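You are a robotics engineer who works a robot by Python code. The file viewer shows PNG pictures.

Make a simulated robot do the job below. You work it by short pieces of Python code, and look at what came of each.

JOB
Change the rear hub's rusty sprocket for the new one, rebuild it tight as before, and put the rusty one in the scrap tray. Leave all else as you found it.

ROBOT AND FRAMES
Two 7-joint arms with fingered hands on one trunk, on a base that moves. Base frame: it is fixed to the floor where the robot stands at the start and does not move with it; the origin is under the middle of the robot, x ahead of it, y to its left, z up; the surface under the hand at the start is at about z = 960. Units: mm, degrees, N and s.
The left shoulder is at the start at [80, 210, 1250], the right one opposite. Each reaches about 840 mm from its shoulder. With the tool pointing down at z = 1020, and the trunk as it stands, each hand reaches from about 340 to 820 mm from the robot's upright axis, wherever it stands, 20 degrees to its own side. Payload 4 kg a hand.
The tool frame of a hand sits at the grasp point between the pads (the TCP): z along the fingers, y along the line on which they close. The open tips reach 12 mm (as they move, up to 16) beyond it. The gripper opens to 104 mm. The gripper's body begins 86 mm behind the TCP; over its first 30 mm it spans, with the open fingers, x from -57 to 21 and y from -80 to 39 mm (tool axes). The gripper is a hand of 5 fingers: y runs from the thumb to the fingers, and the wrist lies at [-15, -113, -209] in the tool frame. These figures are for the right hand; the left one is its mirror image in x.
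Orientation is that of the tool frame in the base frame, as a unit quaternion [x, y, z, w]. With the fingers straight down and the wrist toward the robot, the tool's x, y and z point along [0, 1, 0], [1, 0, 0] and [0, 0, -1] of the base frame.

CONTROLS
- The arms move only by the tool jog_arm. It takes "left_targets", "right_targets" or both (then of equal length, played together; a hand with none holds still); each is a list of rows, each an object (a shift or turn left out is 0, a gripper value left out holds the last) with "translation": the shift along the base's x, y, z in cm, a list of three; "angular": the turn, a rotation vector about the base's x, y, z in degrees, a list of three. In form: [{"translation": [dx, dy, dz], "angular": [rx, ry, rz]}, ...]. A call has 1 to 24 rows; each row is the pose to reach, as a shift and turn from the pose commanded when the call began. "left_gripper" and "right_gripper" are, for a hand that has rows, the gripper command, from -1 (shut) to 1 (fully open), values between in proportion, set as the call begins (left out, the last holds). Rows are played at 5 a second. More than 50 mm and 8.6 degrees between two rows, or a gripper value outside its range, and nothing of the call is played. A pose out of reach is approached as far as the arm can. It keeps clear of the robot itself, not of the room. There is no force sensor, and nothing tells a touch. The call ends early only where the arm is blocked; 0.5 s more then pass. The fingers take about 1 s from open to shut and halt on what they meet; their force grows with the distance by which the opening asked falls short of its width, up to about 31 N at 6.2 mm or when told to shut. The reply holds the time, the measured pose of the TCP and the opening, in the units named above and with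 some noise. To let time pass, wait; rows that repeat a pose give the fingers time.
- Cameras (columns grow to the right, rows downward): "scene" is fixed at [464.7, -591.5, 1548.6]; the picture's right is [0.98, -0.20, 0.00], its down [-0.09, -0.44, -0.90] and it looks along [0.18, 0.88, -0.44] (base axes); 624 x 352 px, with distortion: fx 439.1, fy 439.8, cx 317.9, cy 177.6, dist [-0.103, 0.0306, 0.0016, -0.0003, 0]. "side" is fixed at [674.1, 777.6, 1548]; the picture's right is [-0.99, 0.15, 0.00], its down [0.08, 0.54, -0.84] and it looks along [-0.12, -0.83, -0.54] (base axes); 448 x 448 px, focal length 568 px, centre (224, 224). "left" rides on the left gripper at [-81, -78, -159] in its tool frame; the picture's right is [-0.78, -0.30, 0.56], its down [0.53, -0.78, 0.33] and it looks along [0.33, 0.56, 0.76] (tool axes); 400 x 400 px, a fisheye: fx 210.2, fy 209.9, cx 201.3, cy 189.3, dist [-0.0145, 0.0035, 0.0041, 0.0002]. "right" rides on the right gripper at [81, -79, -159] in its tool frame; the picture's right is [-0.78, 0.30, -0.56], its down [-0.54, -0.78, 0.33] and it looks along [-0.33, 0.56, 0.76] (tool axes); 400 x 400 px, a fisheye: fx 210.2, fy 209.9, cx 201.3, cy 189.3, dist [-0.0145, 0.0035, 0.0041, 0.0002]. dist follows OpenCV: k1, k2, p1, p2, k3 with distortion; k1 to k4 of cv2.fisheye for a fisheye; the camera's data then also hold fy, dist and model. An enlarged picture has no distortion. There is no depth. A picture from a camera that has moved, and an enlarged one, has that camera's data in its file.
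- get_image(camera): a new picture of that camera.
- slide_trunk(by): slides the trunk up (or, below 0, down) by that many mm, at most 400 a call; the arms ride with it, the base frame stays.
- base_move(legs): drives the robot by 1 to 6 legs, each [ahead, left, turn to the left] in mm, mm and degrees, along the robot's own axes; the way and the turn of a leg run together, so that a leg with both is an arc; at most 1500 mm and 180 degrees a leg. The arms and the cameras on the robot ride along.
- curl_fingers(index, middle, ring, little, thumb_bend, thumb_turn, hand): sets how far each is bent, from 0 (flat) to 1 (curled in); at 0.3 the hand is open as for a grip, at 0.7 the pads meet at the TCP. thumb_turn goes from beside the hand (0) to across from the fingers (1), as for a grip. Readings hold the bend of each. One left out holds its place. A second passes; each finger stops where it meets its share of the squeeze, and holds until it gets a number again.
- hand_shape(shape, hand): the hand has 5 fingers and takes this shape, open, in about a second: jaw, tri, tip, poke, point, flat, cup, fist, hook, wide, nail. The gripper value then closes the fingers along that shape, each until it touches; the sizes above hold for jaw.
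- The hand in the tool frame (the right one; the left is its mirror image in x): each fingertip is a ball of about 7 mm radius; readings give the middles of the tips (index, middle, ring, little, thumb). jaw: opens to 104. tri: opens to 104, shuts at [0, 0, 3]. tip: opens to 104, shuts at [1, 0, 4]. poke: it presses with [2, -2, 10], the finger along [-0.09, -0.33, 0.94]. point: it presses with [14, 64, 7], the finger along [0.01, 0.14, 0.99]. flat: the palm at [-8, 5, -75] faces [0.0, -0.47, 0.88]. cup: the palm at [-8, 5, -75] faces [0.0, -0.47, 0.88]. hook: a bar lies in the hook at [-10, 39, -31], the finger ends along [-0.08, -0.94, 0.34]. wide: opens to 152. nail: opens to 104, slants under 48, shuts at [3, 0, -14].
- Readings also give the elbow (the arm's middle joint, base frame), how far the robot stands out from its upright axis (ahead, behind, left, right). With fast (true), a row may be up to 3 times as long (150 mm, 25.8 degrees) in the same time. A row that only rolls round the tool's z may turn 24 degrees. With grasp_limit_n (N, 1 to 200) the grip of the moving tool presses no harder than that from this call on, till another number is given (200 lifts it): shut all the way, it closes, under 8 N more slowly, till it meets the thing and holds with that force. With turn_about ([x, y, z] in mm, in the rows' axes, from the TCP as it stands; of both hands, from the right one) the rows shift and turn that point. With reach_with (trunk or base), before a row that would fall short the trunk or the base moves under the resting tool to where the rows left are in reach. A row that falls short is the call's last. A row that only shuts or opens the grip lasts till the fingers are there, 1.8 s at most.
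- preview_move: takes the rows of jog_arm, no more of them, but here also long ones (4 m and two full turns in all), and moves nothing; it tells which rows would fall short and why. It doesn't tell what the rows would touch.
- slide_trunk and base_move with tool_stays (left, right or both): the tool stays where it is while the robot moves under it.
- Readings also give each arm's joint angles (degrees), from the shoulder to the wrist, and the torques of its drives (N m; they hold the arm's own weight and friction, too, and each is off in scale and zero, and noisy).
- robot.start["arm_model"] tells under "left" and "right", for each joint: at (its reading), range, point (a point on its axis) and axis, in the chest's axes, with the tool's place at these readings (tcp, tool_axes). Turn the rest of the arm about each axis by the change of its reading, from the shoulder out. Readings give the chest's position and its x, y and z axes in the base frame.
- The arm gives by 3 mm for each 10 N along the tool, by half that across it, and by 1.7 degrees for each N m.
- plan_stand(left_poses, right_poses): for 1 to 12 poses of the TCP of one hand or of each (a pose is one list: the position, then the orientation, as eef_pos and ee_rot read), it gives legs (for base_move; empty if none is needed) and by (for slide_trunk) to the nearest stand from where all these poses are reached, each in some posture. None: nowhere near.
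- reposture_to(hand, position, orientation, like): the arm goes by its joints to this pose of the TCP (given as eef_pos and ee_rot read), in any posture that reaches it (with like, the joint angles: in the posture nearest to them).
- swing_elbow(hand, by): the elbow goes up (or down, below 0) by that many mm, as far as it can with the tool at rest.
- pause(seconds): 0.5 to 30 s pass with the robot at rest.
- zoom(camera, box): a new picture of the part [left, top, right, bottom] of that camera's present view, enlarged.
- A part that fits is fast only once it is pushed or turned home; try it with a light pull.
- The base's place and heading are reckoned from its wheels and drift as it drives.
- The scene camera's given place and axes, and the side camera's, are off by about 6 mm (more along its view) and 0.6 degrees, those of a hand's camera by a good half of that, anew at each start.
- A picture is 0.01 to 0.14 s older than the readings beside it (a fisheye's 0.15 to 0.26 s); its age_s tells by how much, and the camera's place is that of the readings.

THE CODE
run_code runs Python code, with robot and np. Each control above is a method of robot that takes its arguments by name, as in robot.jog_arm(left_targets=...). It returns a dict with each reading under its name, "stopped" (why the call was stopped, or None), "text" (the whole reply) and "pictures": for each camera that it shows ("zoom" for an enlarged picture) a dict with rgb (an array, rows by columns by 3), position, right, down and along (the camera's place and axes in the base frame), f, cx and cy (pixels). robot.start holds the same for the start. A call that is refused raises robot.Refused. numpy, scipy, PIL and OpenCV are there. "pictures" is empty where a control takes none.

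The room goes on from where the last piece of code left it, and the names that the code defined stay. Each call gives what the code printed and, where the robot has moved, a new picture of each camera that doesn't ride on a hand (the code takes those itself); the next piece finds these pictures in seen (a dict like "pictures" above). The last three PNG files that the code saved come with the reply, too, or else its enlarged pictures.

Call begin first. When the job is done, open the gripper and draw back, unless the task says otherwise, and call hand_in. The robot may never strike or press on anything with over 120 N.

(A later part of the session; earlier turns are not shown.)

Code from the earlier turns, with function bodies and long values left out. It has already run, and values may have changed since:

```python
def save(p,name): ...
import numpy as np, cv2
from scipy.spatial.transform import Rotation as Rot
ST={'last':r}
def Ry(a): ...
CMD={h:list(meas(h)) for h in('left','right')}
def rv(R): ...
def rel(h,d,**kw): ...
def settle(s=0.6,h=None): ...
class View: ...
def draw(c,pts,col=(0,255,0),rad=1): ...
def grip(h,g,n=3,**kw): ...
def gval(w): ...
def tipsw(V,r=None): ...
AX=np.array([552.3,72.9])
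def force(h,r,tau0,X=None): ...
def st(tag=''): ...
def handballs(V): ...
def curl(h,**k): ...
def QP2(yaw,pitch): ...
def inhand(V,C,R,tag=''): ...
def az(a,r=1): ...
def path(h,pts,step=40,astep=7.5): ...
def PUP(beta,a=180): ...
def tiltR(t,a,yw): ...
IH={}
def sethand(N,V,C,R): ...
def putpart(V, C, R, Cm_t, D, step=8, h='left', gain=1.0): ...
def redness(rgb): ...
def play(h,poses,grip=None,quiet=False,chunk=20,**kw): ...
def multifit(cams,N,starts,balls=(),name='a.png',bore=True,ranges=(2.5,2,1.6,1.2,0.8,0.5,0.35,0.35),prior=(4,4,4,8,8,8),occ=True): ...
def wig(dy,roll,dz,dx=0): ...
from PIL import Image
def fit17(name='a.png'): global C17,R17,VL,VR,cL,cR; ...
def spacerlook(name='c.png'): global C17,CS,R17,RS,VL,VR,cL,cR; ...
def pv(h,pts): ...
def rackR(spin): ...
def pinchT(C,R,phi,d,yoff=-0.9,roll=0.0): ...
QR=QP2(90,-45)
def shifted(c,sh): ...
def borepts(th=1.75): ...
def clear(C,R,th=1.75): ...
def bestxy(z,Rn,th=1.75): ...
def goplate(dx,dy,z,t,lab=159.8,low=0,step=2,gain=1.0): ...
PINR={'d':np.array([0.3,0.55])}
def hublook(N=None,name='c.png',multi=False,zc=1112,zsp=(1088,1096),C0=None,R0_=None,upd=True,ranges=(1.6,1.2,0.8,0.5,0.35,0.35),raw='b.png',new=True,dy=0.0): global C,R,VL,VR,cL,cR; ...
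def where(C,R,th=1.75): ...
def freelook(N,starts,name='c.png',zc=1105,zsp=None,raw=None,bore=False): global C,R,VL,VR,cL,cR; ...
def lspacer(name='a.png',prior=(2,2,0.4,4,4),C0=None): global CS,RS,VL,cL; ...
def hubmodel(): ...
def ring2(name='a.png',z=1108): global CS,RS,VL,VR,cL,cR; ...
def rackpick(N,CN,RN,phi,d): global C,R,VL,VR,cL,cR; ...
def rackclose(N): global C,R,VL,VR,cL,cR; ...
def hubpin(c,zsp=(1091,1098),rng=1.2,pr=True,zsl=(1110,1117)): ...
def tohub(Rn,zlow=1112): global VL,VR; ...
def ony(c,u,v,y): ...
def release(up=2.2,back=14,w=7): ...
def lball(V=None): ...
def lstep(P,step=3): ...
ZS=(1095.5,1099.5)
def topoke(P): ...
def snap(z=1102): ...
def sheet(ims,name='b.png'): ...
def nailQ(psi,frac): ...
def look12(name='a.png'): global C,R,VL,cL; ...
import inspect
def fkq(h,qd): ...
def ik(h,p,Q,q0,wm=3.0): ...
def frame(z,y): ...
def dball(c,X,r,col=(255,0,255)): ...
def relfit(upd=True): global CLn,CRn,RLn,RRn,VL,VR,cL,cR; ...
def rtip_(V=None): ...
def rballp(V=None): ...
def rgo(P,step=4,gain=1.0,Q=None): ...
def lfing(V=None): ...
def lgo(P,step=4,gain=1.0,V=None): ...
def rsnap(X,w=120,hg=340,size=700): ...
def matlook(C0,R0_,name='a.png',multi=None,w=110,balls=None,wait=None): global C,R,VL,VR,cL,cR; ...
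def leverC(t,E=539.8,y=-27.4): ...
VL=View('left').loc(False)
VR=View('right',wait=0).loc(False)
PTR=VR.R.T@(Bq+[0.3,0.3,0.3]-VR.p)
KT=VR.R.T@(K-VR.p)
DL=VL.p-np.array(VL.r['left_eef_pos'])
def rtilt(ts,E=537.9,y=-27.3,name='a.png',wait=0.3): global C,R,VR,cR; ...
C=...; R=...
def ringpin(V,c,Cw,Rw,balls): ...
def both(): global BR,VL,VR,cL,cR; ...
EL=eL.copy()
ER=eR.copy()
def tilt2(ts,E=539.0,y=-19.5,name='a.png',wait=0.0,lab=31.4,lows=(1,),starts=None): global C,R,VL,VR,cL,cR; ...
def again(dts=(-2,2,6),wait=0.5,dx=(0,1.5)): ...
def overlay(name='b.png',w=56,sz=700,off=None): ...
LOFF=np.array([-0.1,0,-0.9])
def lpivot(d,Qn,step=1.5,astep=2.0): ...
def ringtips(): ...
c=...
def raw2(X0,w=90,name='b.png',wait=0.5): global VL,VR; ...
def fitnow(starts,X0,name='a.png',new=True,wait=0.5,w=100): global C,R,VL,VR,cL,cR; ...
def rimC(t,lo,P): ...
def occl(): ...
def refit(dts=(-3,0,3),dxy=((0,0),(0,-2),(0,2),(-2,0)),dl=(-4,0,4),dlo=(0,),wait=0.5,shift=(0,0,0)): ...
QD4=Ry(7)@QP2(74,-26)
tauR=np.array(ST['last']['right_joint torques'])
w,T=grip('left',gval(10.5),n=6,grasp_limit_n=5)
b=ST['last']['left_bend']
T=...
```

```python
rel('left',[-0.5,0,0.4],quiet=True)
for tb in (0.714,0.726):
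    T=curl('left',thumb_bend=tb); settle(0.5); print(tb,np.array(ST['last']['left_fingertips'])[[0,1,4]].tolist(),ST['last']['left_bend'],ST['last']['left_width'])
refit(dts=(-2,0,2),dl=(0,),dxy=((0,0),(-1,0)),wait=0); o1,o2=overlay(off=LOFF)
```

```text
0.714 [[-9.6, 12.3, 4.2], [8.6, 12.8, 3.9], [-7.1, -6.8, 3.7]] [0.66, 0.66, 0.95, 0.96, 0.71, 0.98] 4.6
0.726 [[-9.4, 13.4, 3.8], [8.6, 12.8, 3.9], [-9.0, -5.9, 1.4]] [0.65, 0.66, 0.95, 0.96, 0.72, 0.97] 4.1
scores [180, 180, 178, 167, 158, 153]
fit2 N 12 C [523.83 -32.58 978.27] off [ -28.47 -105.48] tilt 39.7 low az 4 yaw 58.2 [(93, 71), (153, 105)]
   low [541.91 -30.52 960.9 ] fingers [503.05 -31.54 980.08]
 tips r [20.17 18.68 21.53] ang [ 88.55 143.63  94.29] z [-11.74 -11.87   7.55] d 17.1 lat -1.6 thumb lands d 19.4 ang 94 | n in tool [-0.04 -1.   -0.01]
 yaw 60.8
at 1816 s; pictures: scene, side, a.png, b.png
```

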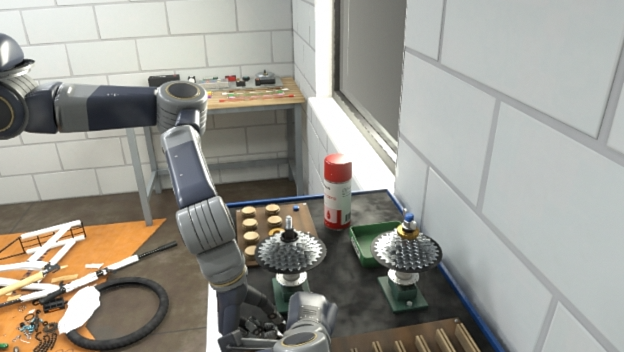

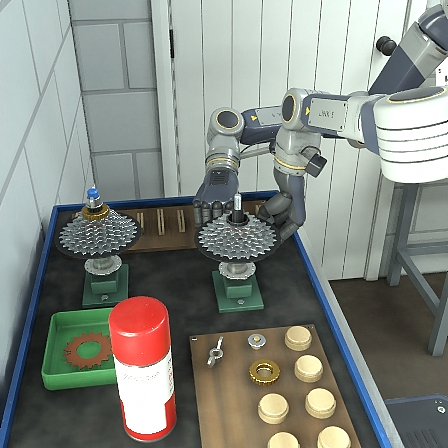

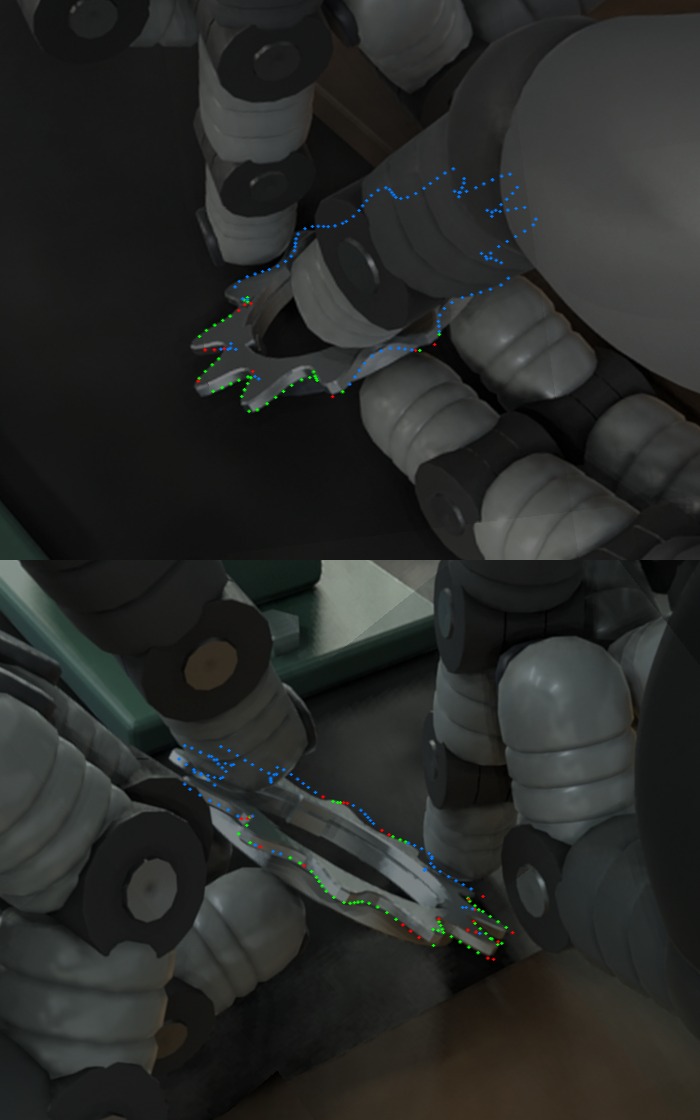

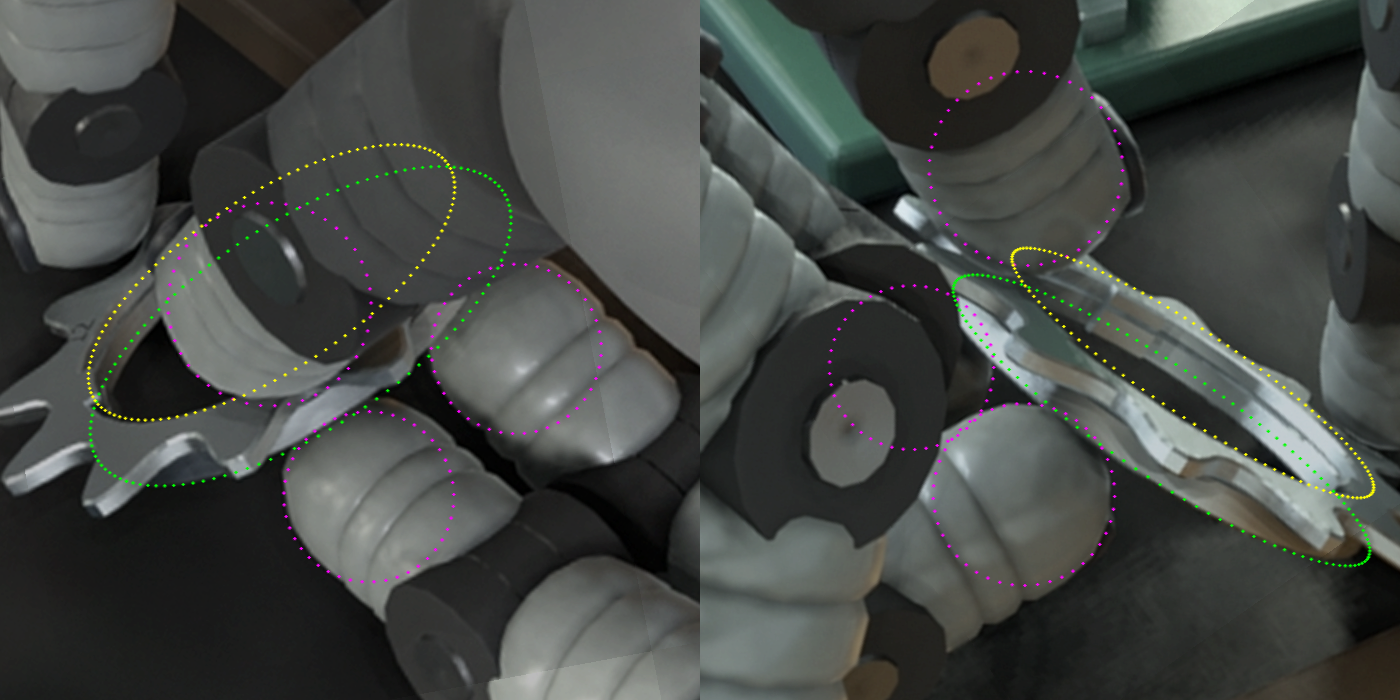

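```python
rel('right',[5,0,2],step=2,quiet=True); rel('right',[12,0,8],step=6,quiet=True)
sethand(12,VL,C,R); print(IH['C'])
rel('left',[0,0,8],step=2,quiet=True); st()
def heldfit(wait=0.5,dts=(-6,-3,0,3),name='a.png'):
    global VL,VR
    VL=View('left',wait=wait); VR=View('right',wait=0).loc(False); VL.p=VL.p+DL+EL; VR.p=VR.p+ER
    C0=VL.p+VL.R@IH['C']; R0_=VL.R@IH['R']; P=tipsw(VL)[[0,4]].mean(0); S=[]
    for dt in dts:
        D=Rot.from_rotvec(np.radians(dt)*VL.R[:,0]).as_matrix()
        for s in (-1,0.5): S.append((P+D@(C0-P)+s*VL.R[:,2],D@R0_))
    fitnow(S,C0,new=False,name=name); print(' in tool',VL.R.T@(C-VL.p),'spin',rv(IH['R'].T@VL.R.T@R),np.array(VL.r['left_fingertips'])[[0,1,4]].tolist())
heldfit(); o1,o2=overlay(off=LOFF)
```

```text
[ 0.63  1.81 21.39]
 pos [ 507.   -32.3 1001.8] err [ 1.48 -1.78  2.05] rot [-0.33  0.31 -0.06] w 2.7 [[-9.4, 13.4, 3.8], [8.6, 12.8, 3.9], [-9.5, -5.3, 2.1]] F [-0.64  0.24  0.1 ] t7 -0.1
scores [216, 210, 210, 209, 204, 175, 162, 151]
fit2 N 12 C [523.24 -31.62 984.16] off [ -29.06 -104.52] tilt 41.8 low az 8 yaw 61.8 [(107, 89), (190, 123)]
   low [540.5  -28.44 966.13] fingers [502.27 -31.7  988.12]
 tips r [20.87 19.99 22.07] ang [ 88.79 140.94  95.12] z [-10.34 -11.42   8.25] d 18.3 lat -1.0 thumb lands d 20.4 ang 95 | n in tool [-0.09 -1.    0.02]
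 in tool [-0.51  3.32 22.91] spin [0.15 3.5  2.99] [[-9.4, 13.4, 3.8], [8.6, 12.8, 3.9], [-9.5, -5.3, 2.1]]
at 1820 s; pictures: scene, side, a.png, b.png
```

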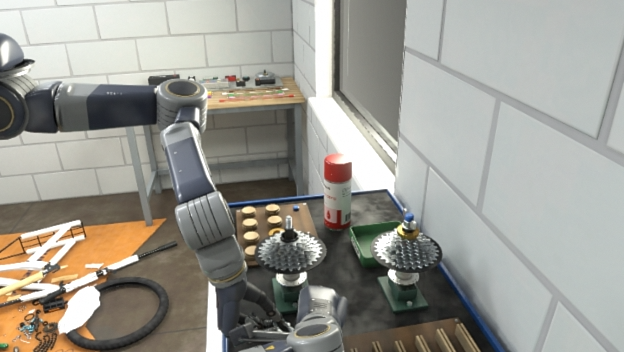

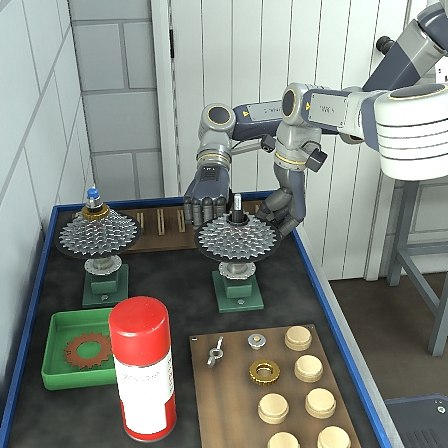

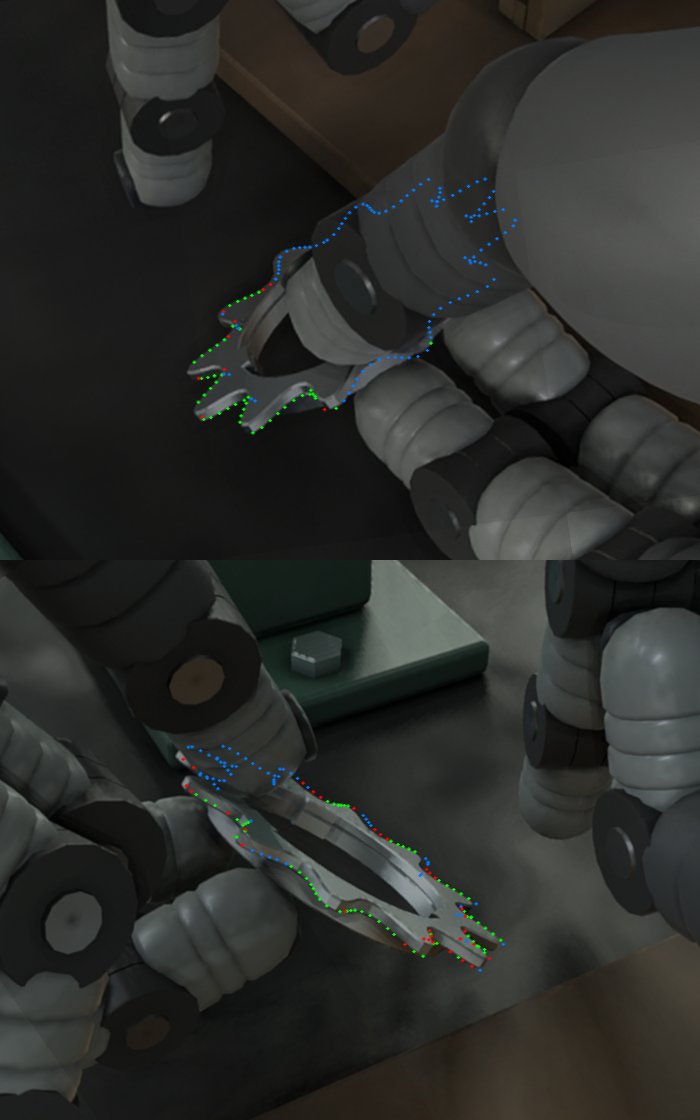

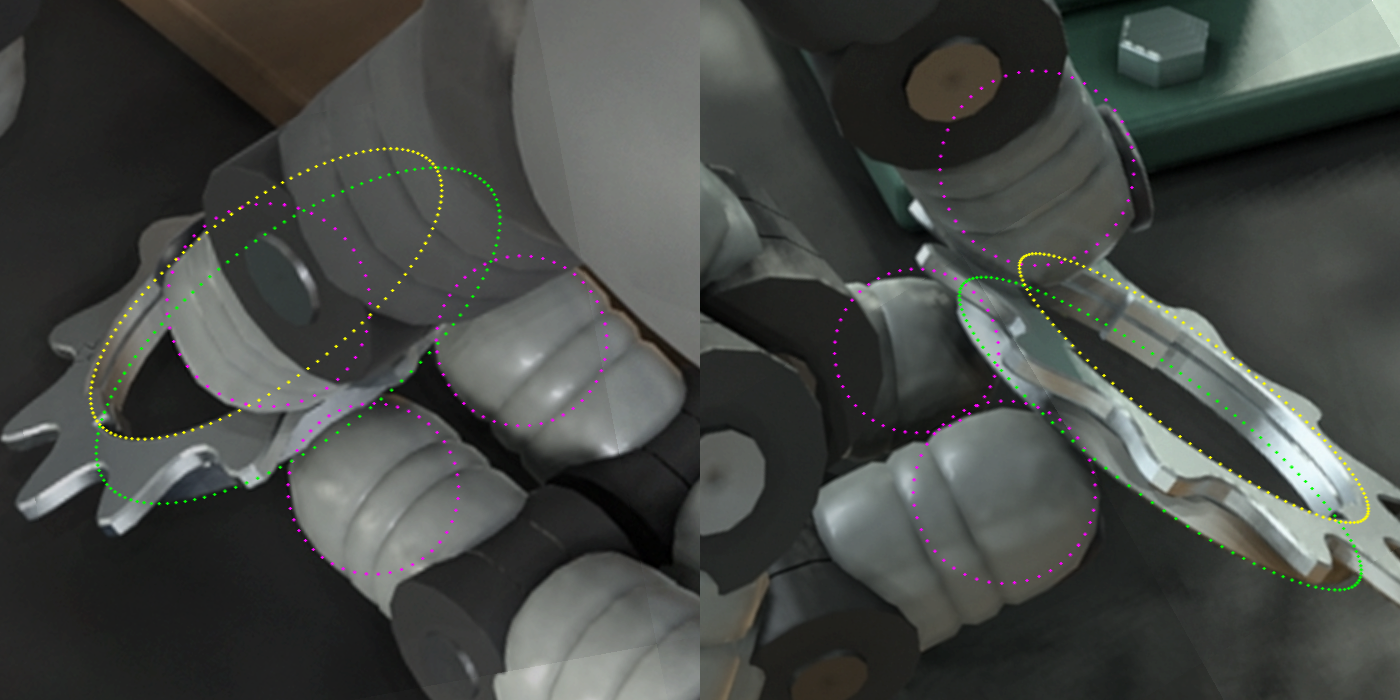

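```python
def pair():
    a=View('left',wait=0); a.p,a.R=VL.p,VL.R; b=View('right',wait=0); b.p,b.R=VR.p,VR.R
    return np.hstack([a.up(C,70,600)['rgb'],b.up(C,70,600)['rgb']]).astype(float)
i0=pair(); settle(8); i1=pair(); print(ST['last']['left_fingertips'])
g0,g1=i0.mean(2),i1.mean(2); Image.fromarray(np.clip(np.dstack([g0,g1,g1])*1.6,0,255).astype(np.uint8)).save('a.png')
```

```text
[[-9.4, 13.4, 3.8], [8.6, 12.8, 3.9], [24.6, -7.3, -55.4], [36.1, -8.1, -62.4], [-9.5, -5.3, 2.1]]
at 1828 s; pictures: scene, side, a.png
```

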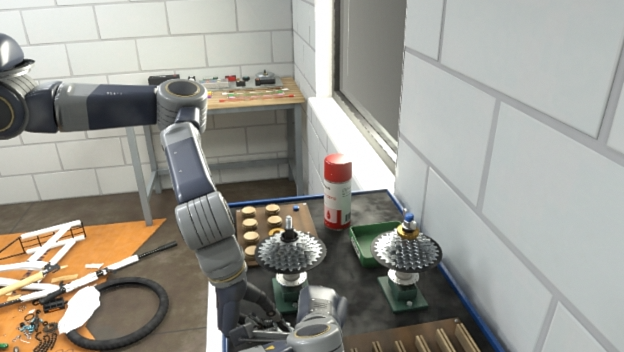

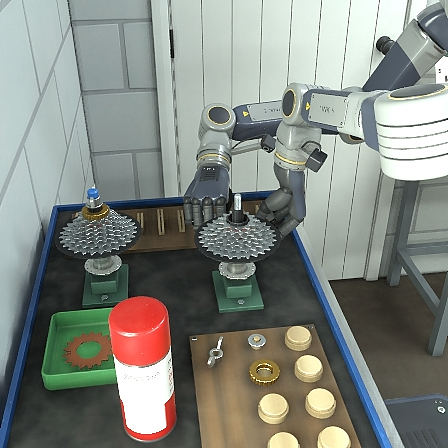

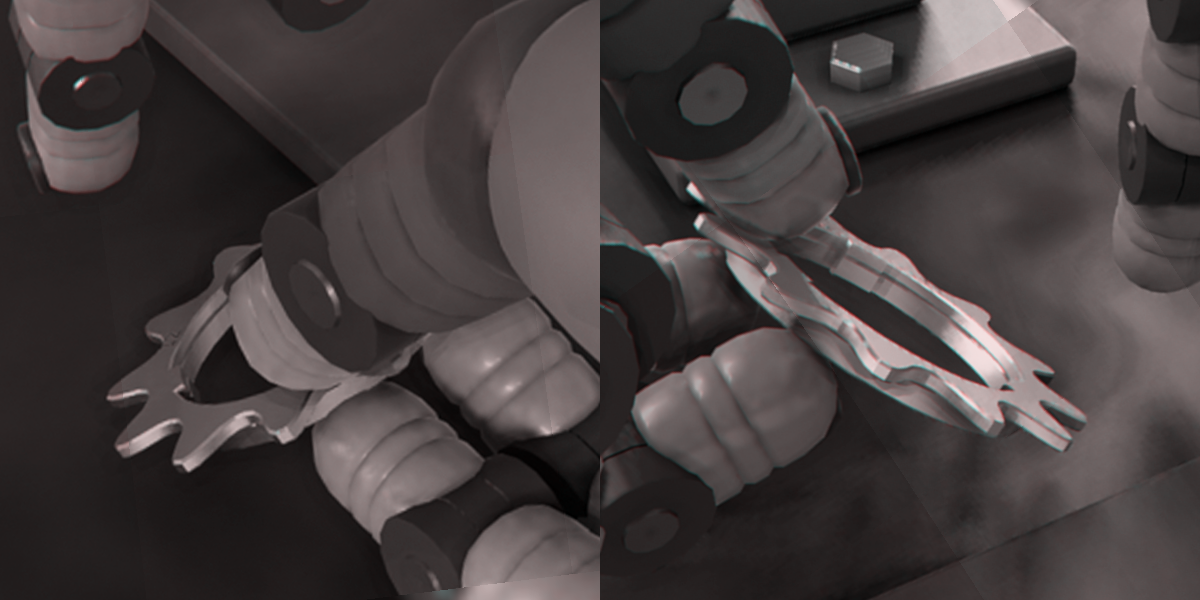

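```python
sethand(12,VL,C,R); print(IH['C'],IH['R'])
def ringpose(Cw,t,low,lab):
    Rn=tiltR(t,low,lab); Q=Rn@IH['R'].T; return np.array(Cw,float)-Q@IH['C']+[-2.8,2.2,-2.3],Q
print('cmd-true',CMD['left'][0]-VL.p)
lpivot([-6,-2,14],PUP(20,178),step=3,astep=3); st()
heldfit()
P1=([470,-38,1090],PUP(20,172)); P2=([470,0,1170],PUP(15,162))
G1=ringpose([*AX,1160],12,-22,39.8); G2=ringpose([*AX,1114],20,-22,39.8)
print(pv('left',[P1,P2,G1,G2])); print(G1[0],rv(G1[1]@PUP(12,158).T))
```

```text
[-0.51  3.32 22.91] [[-0.89 -0.45 -0.09]
 [ 0.09  0.02 -1.  ]
 [ 0.45 -0.89  0.02]]
cmd-true [-2.39  1.53 -1.75]
 pos [ 495.3  -34.  1016. ] err [ 0.41 -1.45  1.13] rot [-0.22  0.51  0.06] w 2.7 [[-9.4, 13.4, 3.8], [8.6, 12.8, 3.9], [-9.3, -5.2, 2.4]] F [-0.63 -0.09 -1.27] t7 -0.1
scores [255, 254, 253, 251, 241, 238, 141, 119]
fit2 N 12 C [ 516.5   -33.31 1005.63] off [ -35.8  -106.21] tilt 23.9 low az 12 yaw 62.2 [(112, 90), (220, 164)]
   low [532.89 -29.37 993.07] fingers [ 496.09  -33.15 1001.58]
 tips r [19.65 19.06 20.98] ang [ 86.83 142.17  94.27] z [-11.26 -12.32   7.15] d 17.1 lat -0.6 thumb lands d 19.5 ang 94 | n in tool [-0.09 -0.99  0.05]
 in tool [-0.92  3.06 21.77] spin [1.52 0.71 1.32] [[-9.4, 13.4, 3.8], [8.6, 12.8, 3.9], [-9.3, -5.2, 2.4]]
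every row is in reach
[ 529.07   83.   1165.2 ] [ 4.14 -3.01 -2.23]
at 1830 s; pictures: scene, side, a.png
```

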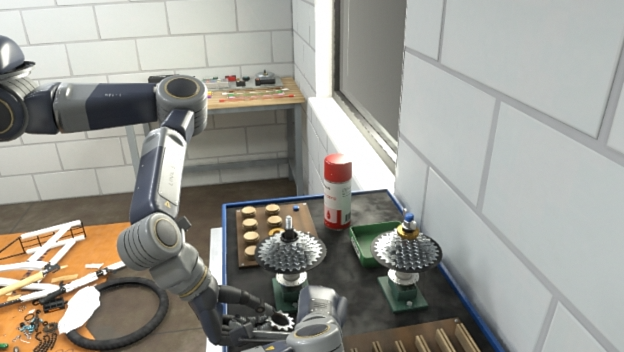

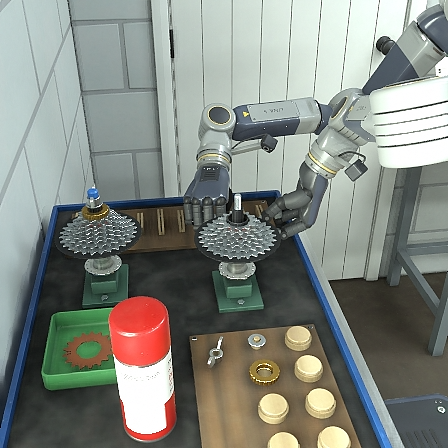

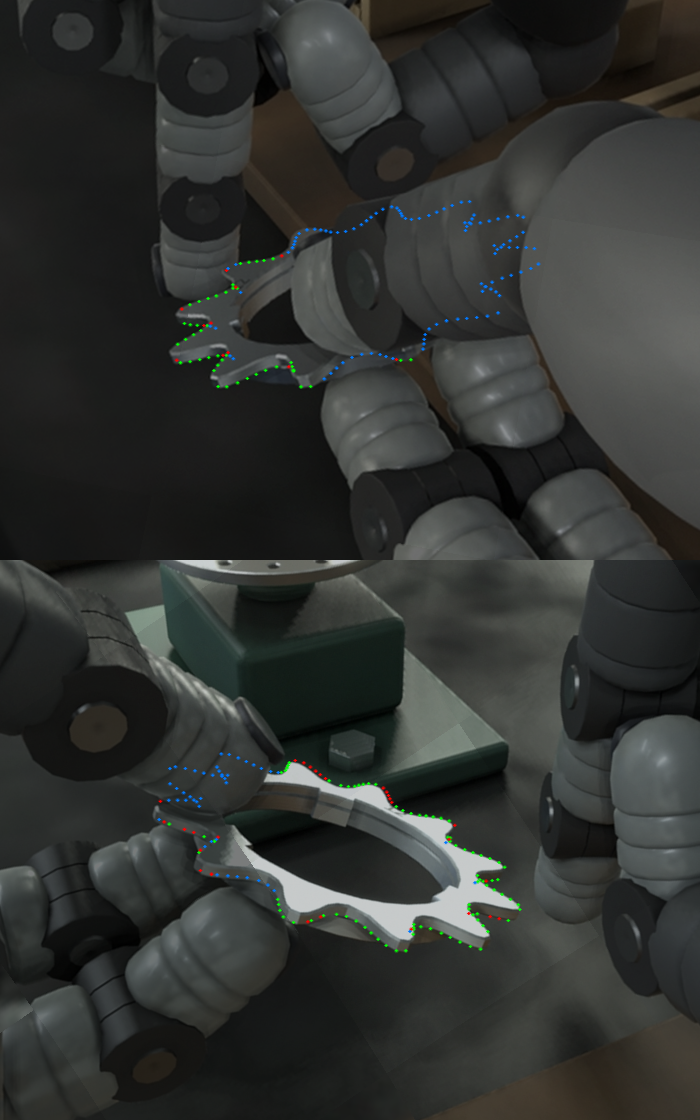

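```python
sethand(12,VL,C,R)
ptsR=[(np.array([590,-45,1020.])-QD4@PTR,QD4),(np.array([610,-60,1110.])-QR@PTR,QR),([622,-12,1110],QR)]
t=pv('right',ptsR); assert 'every row' in t,t
play('right',path('right',ptsR,step=25,astep=6),quiet=True)
G1=ringpose([*AX,1166],12,-23,39.8)
play('left',path('left',[([478,-42,1030],PUP(20,176)),P1,([475,-15,1165],PUP(16,165)),(G1[0]+[-22,0,4],G1[1])],step=12,astep=3),quiet=True); st()
play('left',path('left',[G1],step=6),quiet=True)
VL=View('left').loc(); VR=View('right',wait=0).loc(); print(PINR)
C0=VL.p+VL.R@IH['C']; R0_=VL.R@IH['R']
cL=VL.up([*AX,1150],110,700); cR=VR.up([*AX,1150],110,700)
C,R=multifit([cL,cR],12,[(C0+[a,b,c],R0_) for a,b,c in ((0,0,0),(1,0,0),(-1,0,0),(0,1,0),(0,-1,0),(0,0,1),(0,0,-1))],balls=handballs(VL),bore=False,prior=(2,2,2,4,4,4)); inhand(VL,C,R)
```

```text
pos [ 509.6   79.7 1176. ] err [ 1.72 -3.06  1.92] rot [-0.11  0.21 -0.1 ] w 2.7 [[-9.4, 13.4, 3.8], [8.6, 12.8, 3.9], [-9.3, -5.2, 2.4]] F [-8.53  3.64  4.88] t7 -0.12
left loc ['p1', 'p2'] shift [ 0.87 -0.91  0.55 -0.03 -0.05  0.07] res 0.5963360991533694 tcp [ 531.24   79.99 1171.74]
right loc ['p1'] shift [ 0.18  0.22  0.47  0.03 -0.01 -0.01] res 0.17688749835274734 tcp [ 621.62  -10.24 1111.55]
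{'d': array([0.08, 0.65]), 'along': 0.7, 'last': array([-0.14, -0.14])}
scores [248, 242, 242, 238, 236, 233, 232]
fit2 N 12 C [ 551.59   72.25 1165.77] off [-0.71 -0.65] tilt 13.3 low az -8 yaw 39.4 [(112, 83), (253, 168)]
 centre in tool [-1.13  3.35 22.35] n in tool [-0.15 -0.99  0.06] delta [ -9.8  -11.89   8.46] r [20.43 19.57 21.59]
at 1841 s; pictures: scene, side, a.png
```

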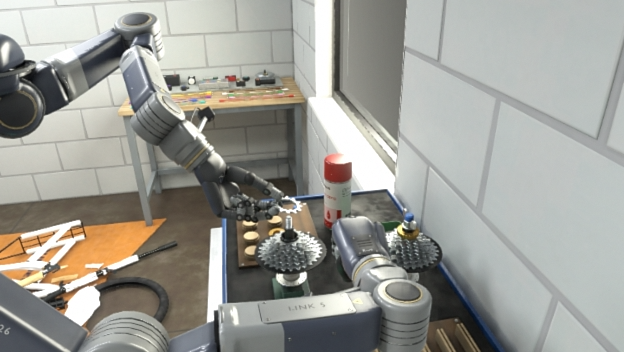

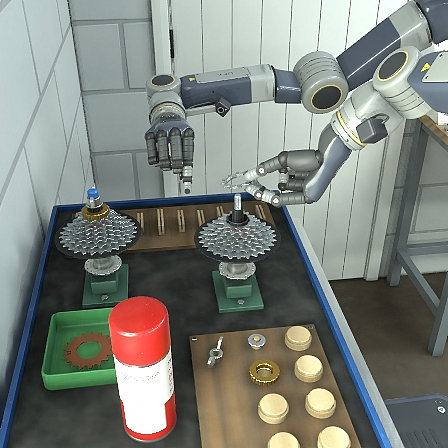

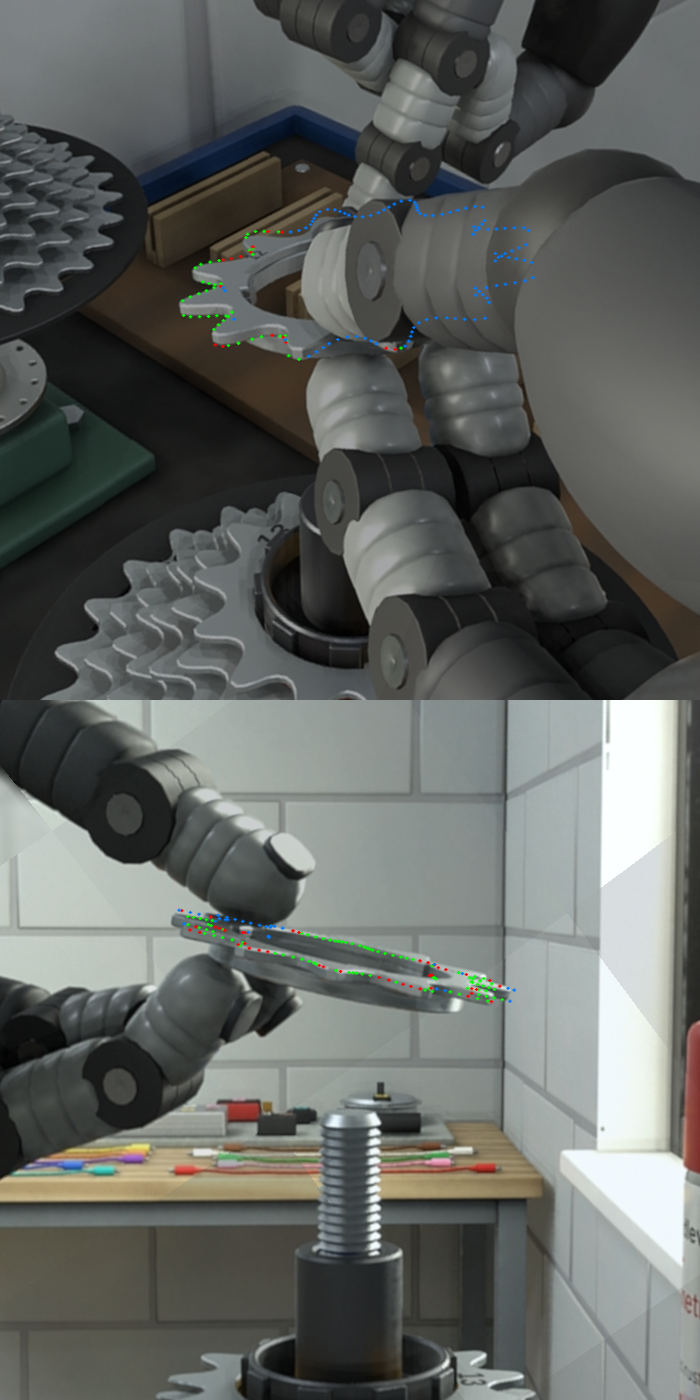

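```python
sethand(12,VL,C,R)
rel('left',[0.5,0.5,-38],step=6,quiet=True); st()
print(ZS)
VL=View('left').loc(); VR=View('right',wait=0).loc()
cL=VL.up([*AX,1114],100,800); cR=VR.up([*AX,1114],100,900,hgt=660); save(cL,'a.png'); save(cR,'b.png')
```

```text
pos [ 532.1   80.6 1133.1] err [ 1.72 -2.66  1.02] rot [ 0.03  0.29 -0.1 ] w 2.7 [[-9.4, 13.4, 3.8], [8.6, 12.8, 3.9], [-9.3, -5.2, 2.4]] F [-4.81  2.09  2.2 ] t7 0.02
(1095.5, 1099.5)
left loc ['p1', 'p2'] shift [ 1.39 -0.59  0.66 -0.01 -0.07  0.01] res 0.4096182171730583 tcp [ 532.48   80.34 1133.42]
right loc ['p1'] shift [-0.17  0.15  0.19  0.01  0.01  0.01] res 0.13595205110733694 tcp [ 621.36  -10.34 1111.42]
at 1843 s; pictures: scene, side, a.png, b.png
```

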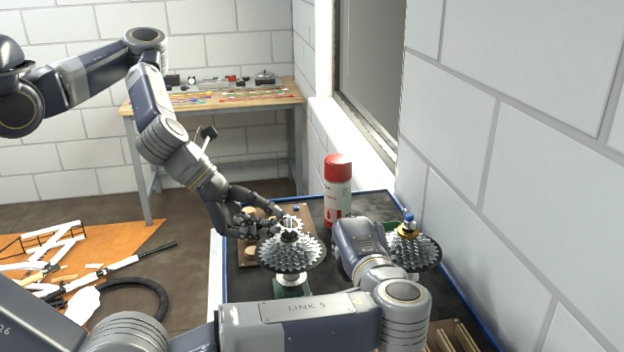

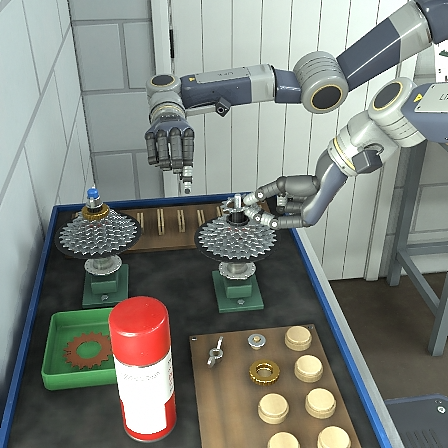

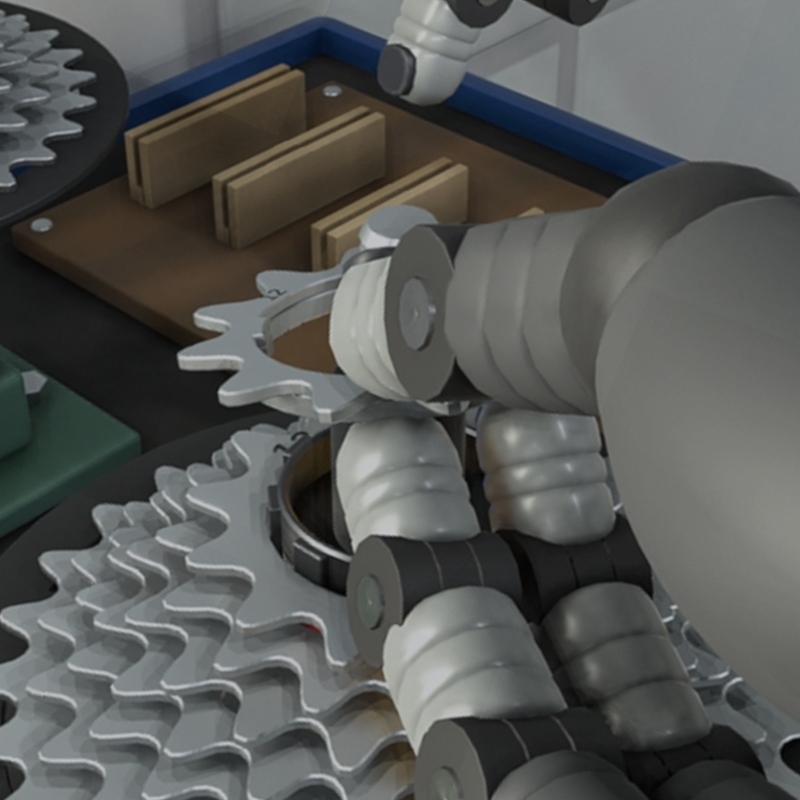

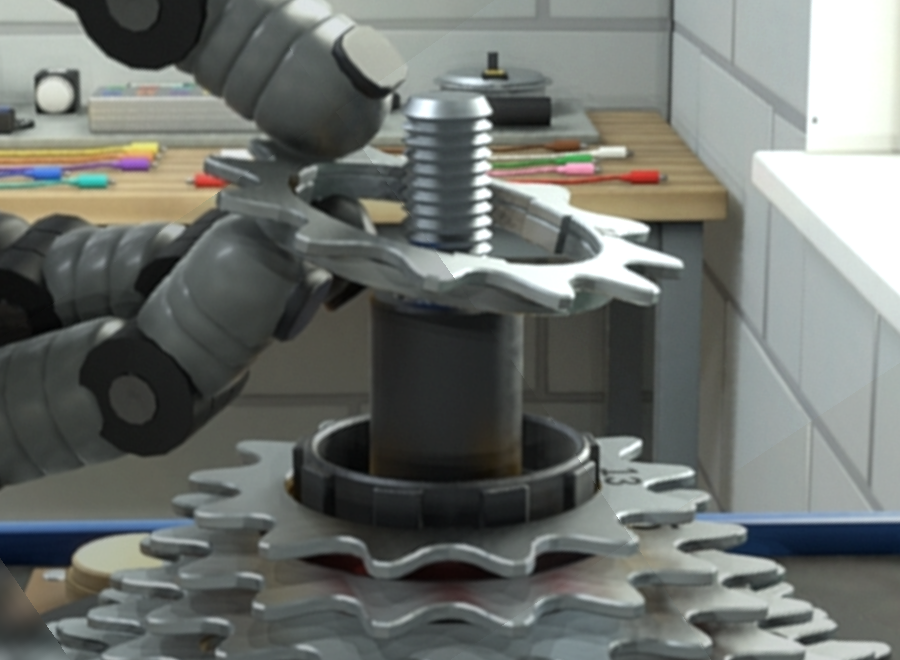

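```python
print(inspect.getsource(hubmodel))
def hub12(starts=None,zc=1112,wait=0.5,pinL=False,name='a.png',new=True):
    global VL,VR,cL,cR,C,R
    VL=View('left',wait=wait).loc(False); VR=View('right',wait=0).loc(False)
    cL=VL.up([*AX,zc],90,800,hgt=640); cR=VR.up([*AX,zc],90,900,hgt=640)
    sR=hubpin(cR,(1097,1100) if PIN12['spl'] else None,zsl=PIN12['zsl'],rng=1.5); cR=shifted(cR,sR); VR.p=VR.p+sR
    if pinL: sL=hubpin(cL,None,zsl=PIN12['zsl']); cL=shifted(cL,sL); VL.p=VL.p+sL
    if starts is None:
        C0=VL.p+VL.R@IH['C']; R0_=VL.R@IH['R']; starts=[(C0+[a,b,c],R0_) for a,b,c in ((0,0,0),(1,0,0),(-1,0,0),(0,1,0),(0,-1,0),(0,0,1),(0,0,-1))]
    TR=tipsw(VR); C,R=multifit([cL,cR],12,starts,balls=handballs(VL)+[(TR[0],8.5)],bore=False,prior=(2,2,2,5,5,5),name=name)
    print(' obs',len(VL.obs),len(VR.obs),'yaw %.1f'%np.degrees(np.arctan2(*((tiltR(np.degrees(np.arccos(R[2,2])),np.degrees(np.arctan2(R[1,2],R[0,2])),0).T@R)[1::-1,0]))),'clear %.2f'%clear(C,R,4.65),'rball',VR.p+VR.R@PTR-[*AX,0]); where(C,R,4.65)
PIN12={'spl':True,'zsl':(1103,1112)}
hub12(zc=1118); inhand(VL,C,R)
c=dict(cR); c['rgb']=cR['rgb'].copy(); hubmodel(c); save(c,'b.png')
```

```text
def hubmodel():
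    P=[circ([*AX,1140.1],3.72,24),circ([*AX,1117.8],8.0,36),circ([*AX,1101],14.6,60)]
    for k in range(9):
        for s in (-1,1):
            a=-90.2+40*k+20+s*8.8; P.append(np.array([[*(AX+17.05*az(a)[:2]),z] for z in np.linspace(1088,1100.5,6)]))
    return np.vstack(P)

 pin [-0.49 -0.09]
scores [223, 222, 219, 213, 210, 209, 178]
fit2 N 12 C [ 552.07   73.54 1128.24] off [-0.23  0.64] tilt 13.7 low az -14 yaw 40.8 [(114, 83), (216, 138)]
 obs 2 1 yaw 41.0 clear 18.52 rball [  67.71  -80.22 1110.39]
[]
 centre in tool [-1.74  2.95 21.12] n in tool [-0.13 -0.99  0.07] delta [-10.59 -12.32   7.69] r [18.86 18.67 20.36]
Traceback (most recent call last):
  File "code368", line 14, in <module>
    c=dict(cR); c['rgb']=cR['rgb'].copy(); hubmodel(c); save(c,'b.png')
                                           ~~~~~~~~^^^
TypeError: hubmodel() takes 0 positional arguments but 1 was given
at 1844 s; pictures: scene, side, a.png
```

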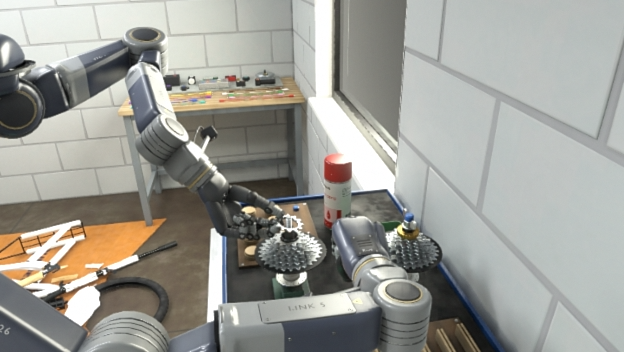

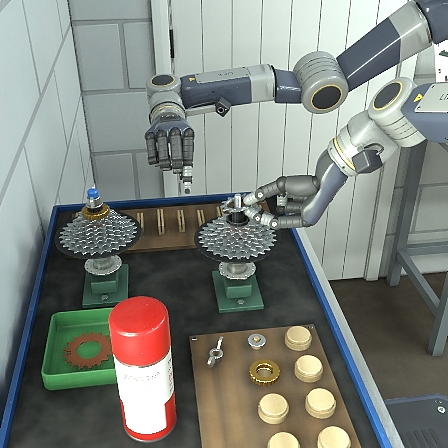

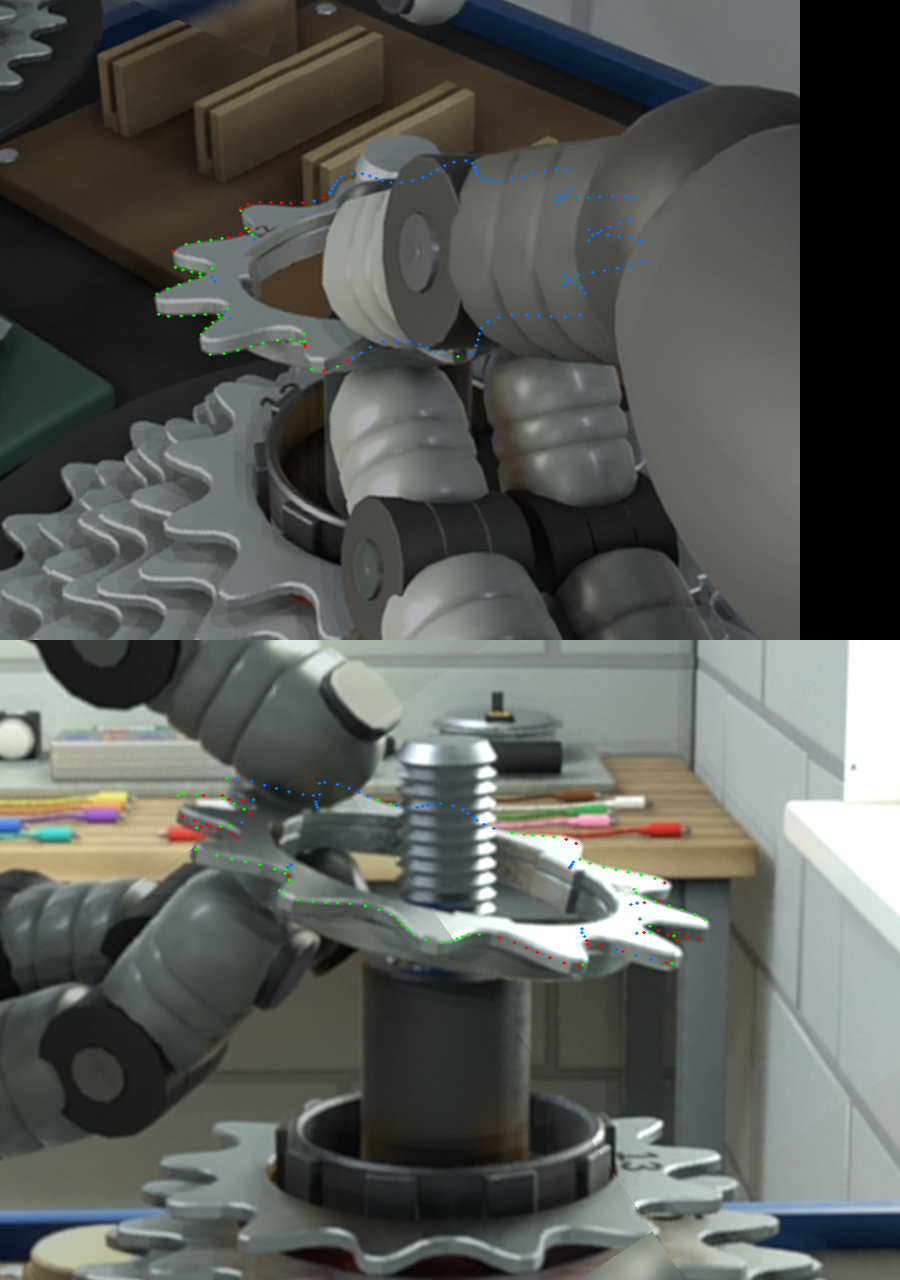

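```python
sethand(12,VL,C,R)
Rn=tiltR(21,-22,39.8); Ct=np.array([*(AX+2.0*az(-22)[:2]),1116.0])
putpart(VL,C,R,Ct-0.875*Rn[:,2],Rn@R.T,step=3); st()
hub12(); inhand(VL,C,R); print(tipsw(VL)[[0,1,4]]-[*AX,0])
c=dict(cR); c['rgb']=cR['rgb'].copy(); draw(c,hubmodel()); save(c,'b.png')
```

```text
pos [ 535.2   78.6 1123.4] err [ 1.83 -3.28  0.96] rot [0.09 0.23 0.02] w 4.4 [[-9.4, 13.4, 3.8], [9.1, 11.5, 3.1], [-9.3, -7.4, 3.0]] F [-7.54  2.85  6.12] t7 -0.03
 pin [-0.3  -0.05]
scores [186, 183, 182, 177, 164, 163, 161]
fit2 N 12 C [ 553.46   71.1  1116.68] off [ 1.16 -1.8 ] tilt 21.4 low az -28 yaw 37.0 [(96, 53), (202, 109)]
 obs 2 1 yaw 37.4 clear 4.88 rball [  67.47  -80.25 1110.5 ]
[]
 centre in tool [-1.5   2.38 21.28] n in tool [-0.09 -0.99  0.08] delta [-11.61 -11.46   8.06] r [18.83 19.87 20.05]
[[ -12.86   15.06 1111.24]
 [ -21.61   -1.37 1111.36]
 [  -9.38   10.68 1130.35]]
at 1846 s; pictures: scene, side, a.png, b.png
```

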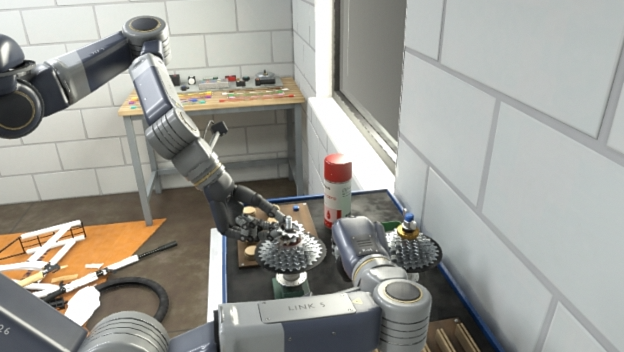

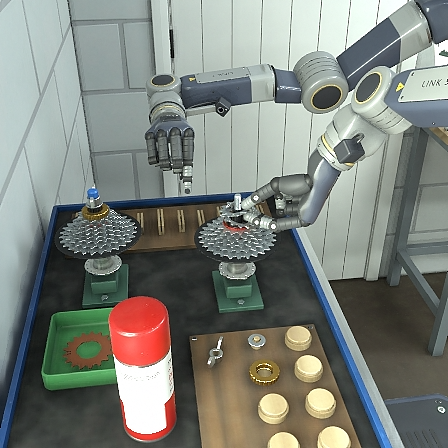

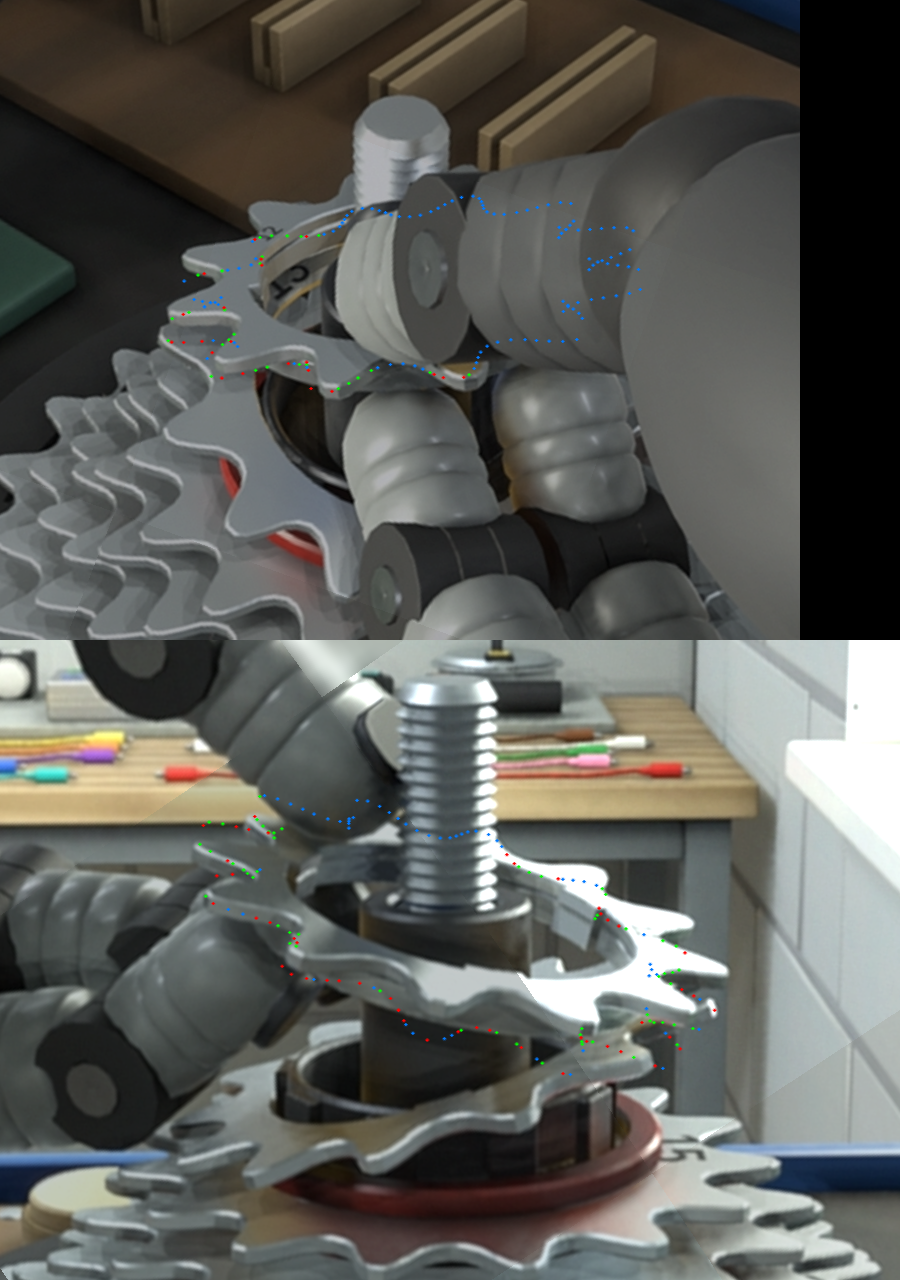

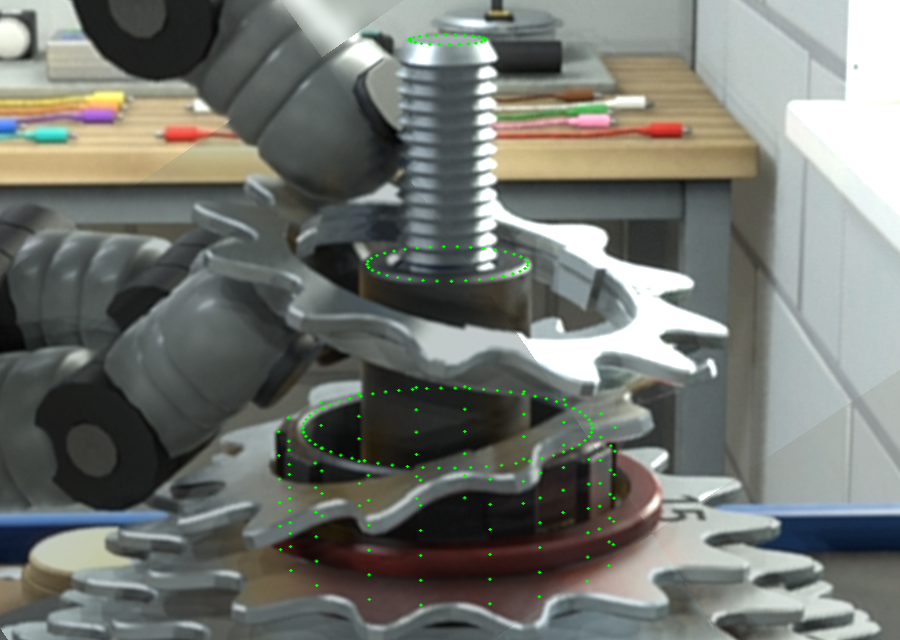

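```python
rel('left',[0,0,7],step=1.5,quiet=True); st()
hub12(zc=1110); inhand(VL,C,R); print(tipsw(VL)[[0,1,4]]-[*AX,0])
```

```text
pos [ 532.7   79.1 1131.5] err [-0.67 -2.78  2.06] rot [ 0.14  0.29 -0.17] w 4.1 [[-9.4, 13.4, 3.8], [9.1, 12.4, 3.9], [-9.1, -6.5, 3.1]] F [-7.78  3.04  5.49] t7 -0.04
 pin [-0.45 -0.05]
scores [229, 227, 224, 222, 221, 219, 162]
fit2 N 12 C [ 554.31   71.11 1122.69] off [ 2.01 -1.79] tilt 23.1 low az -19 yaw 37.8 [(114, 74), (232, 153)]
 obs 2 1 yaw 38.4 clear 10.44 rball [  67.68  -80.27 1110.41]
[]
 centre in tool [-1.59  3.49 22.42] n in tool [-0.15 -0.98  0.11] delta [-10.58 -12.39   7.62] r [19.85 19.57 22.81]
[[ -12.84   15.18 1118.6 ]
 [ -21.09   -1.38 1117.65]
 [ -10.17   12.8  1136.99]]
at 1848 s; pictures: scene, side, a.png
```

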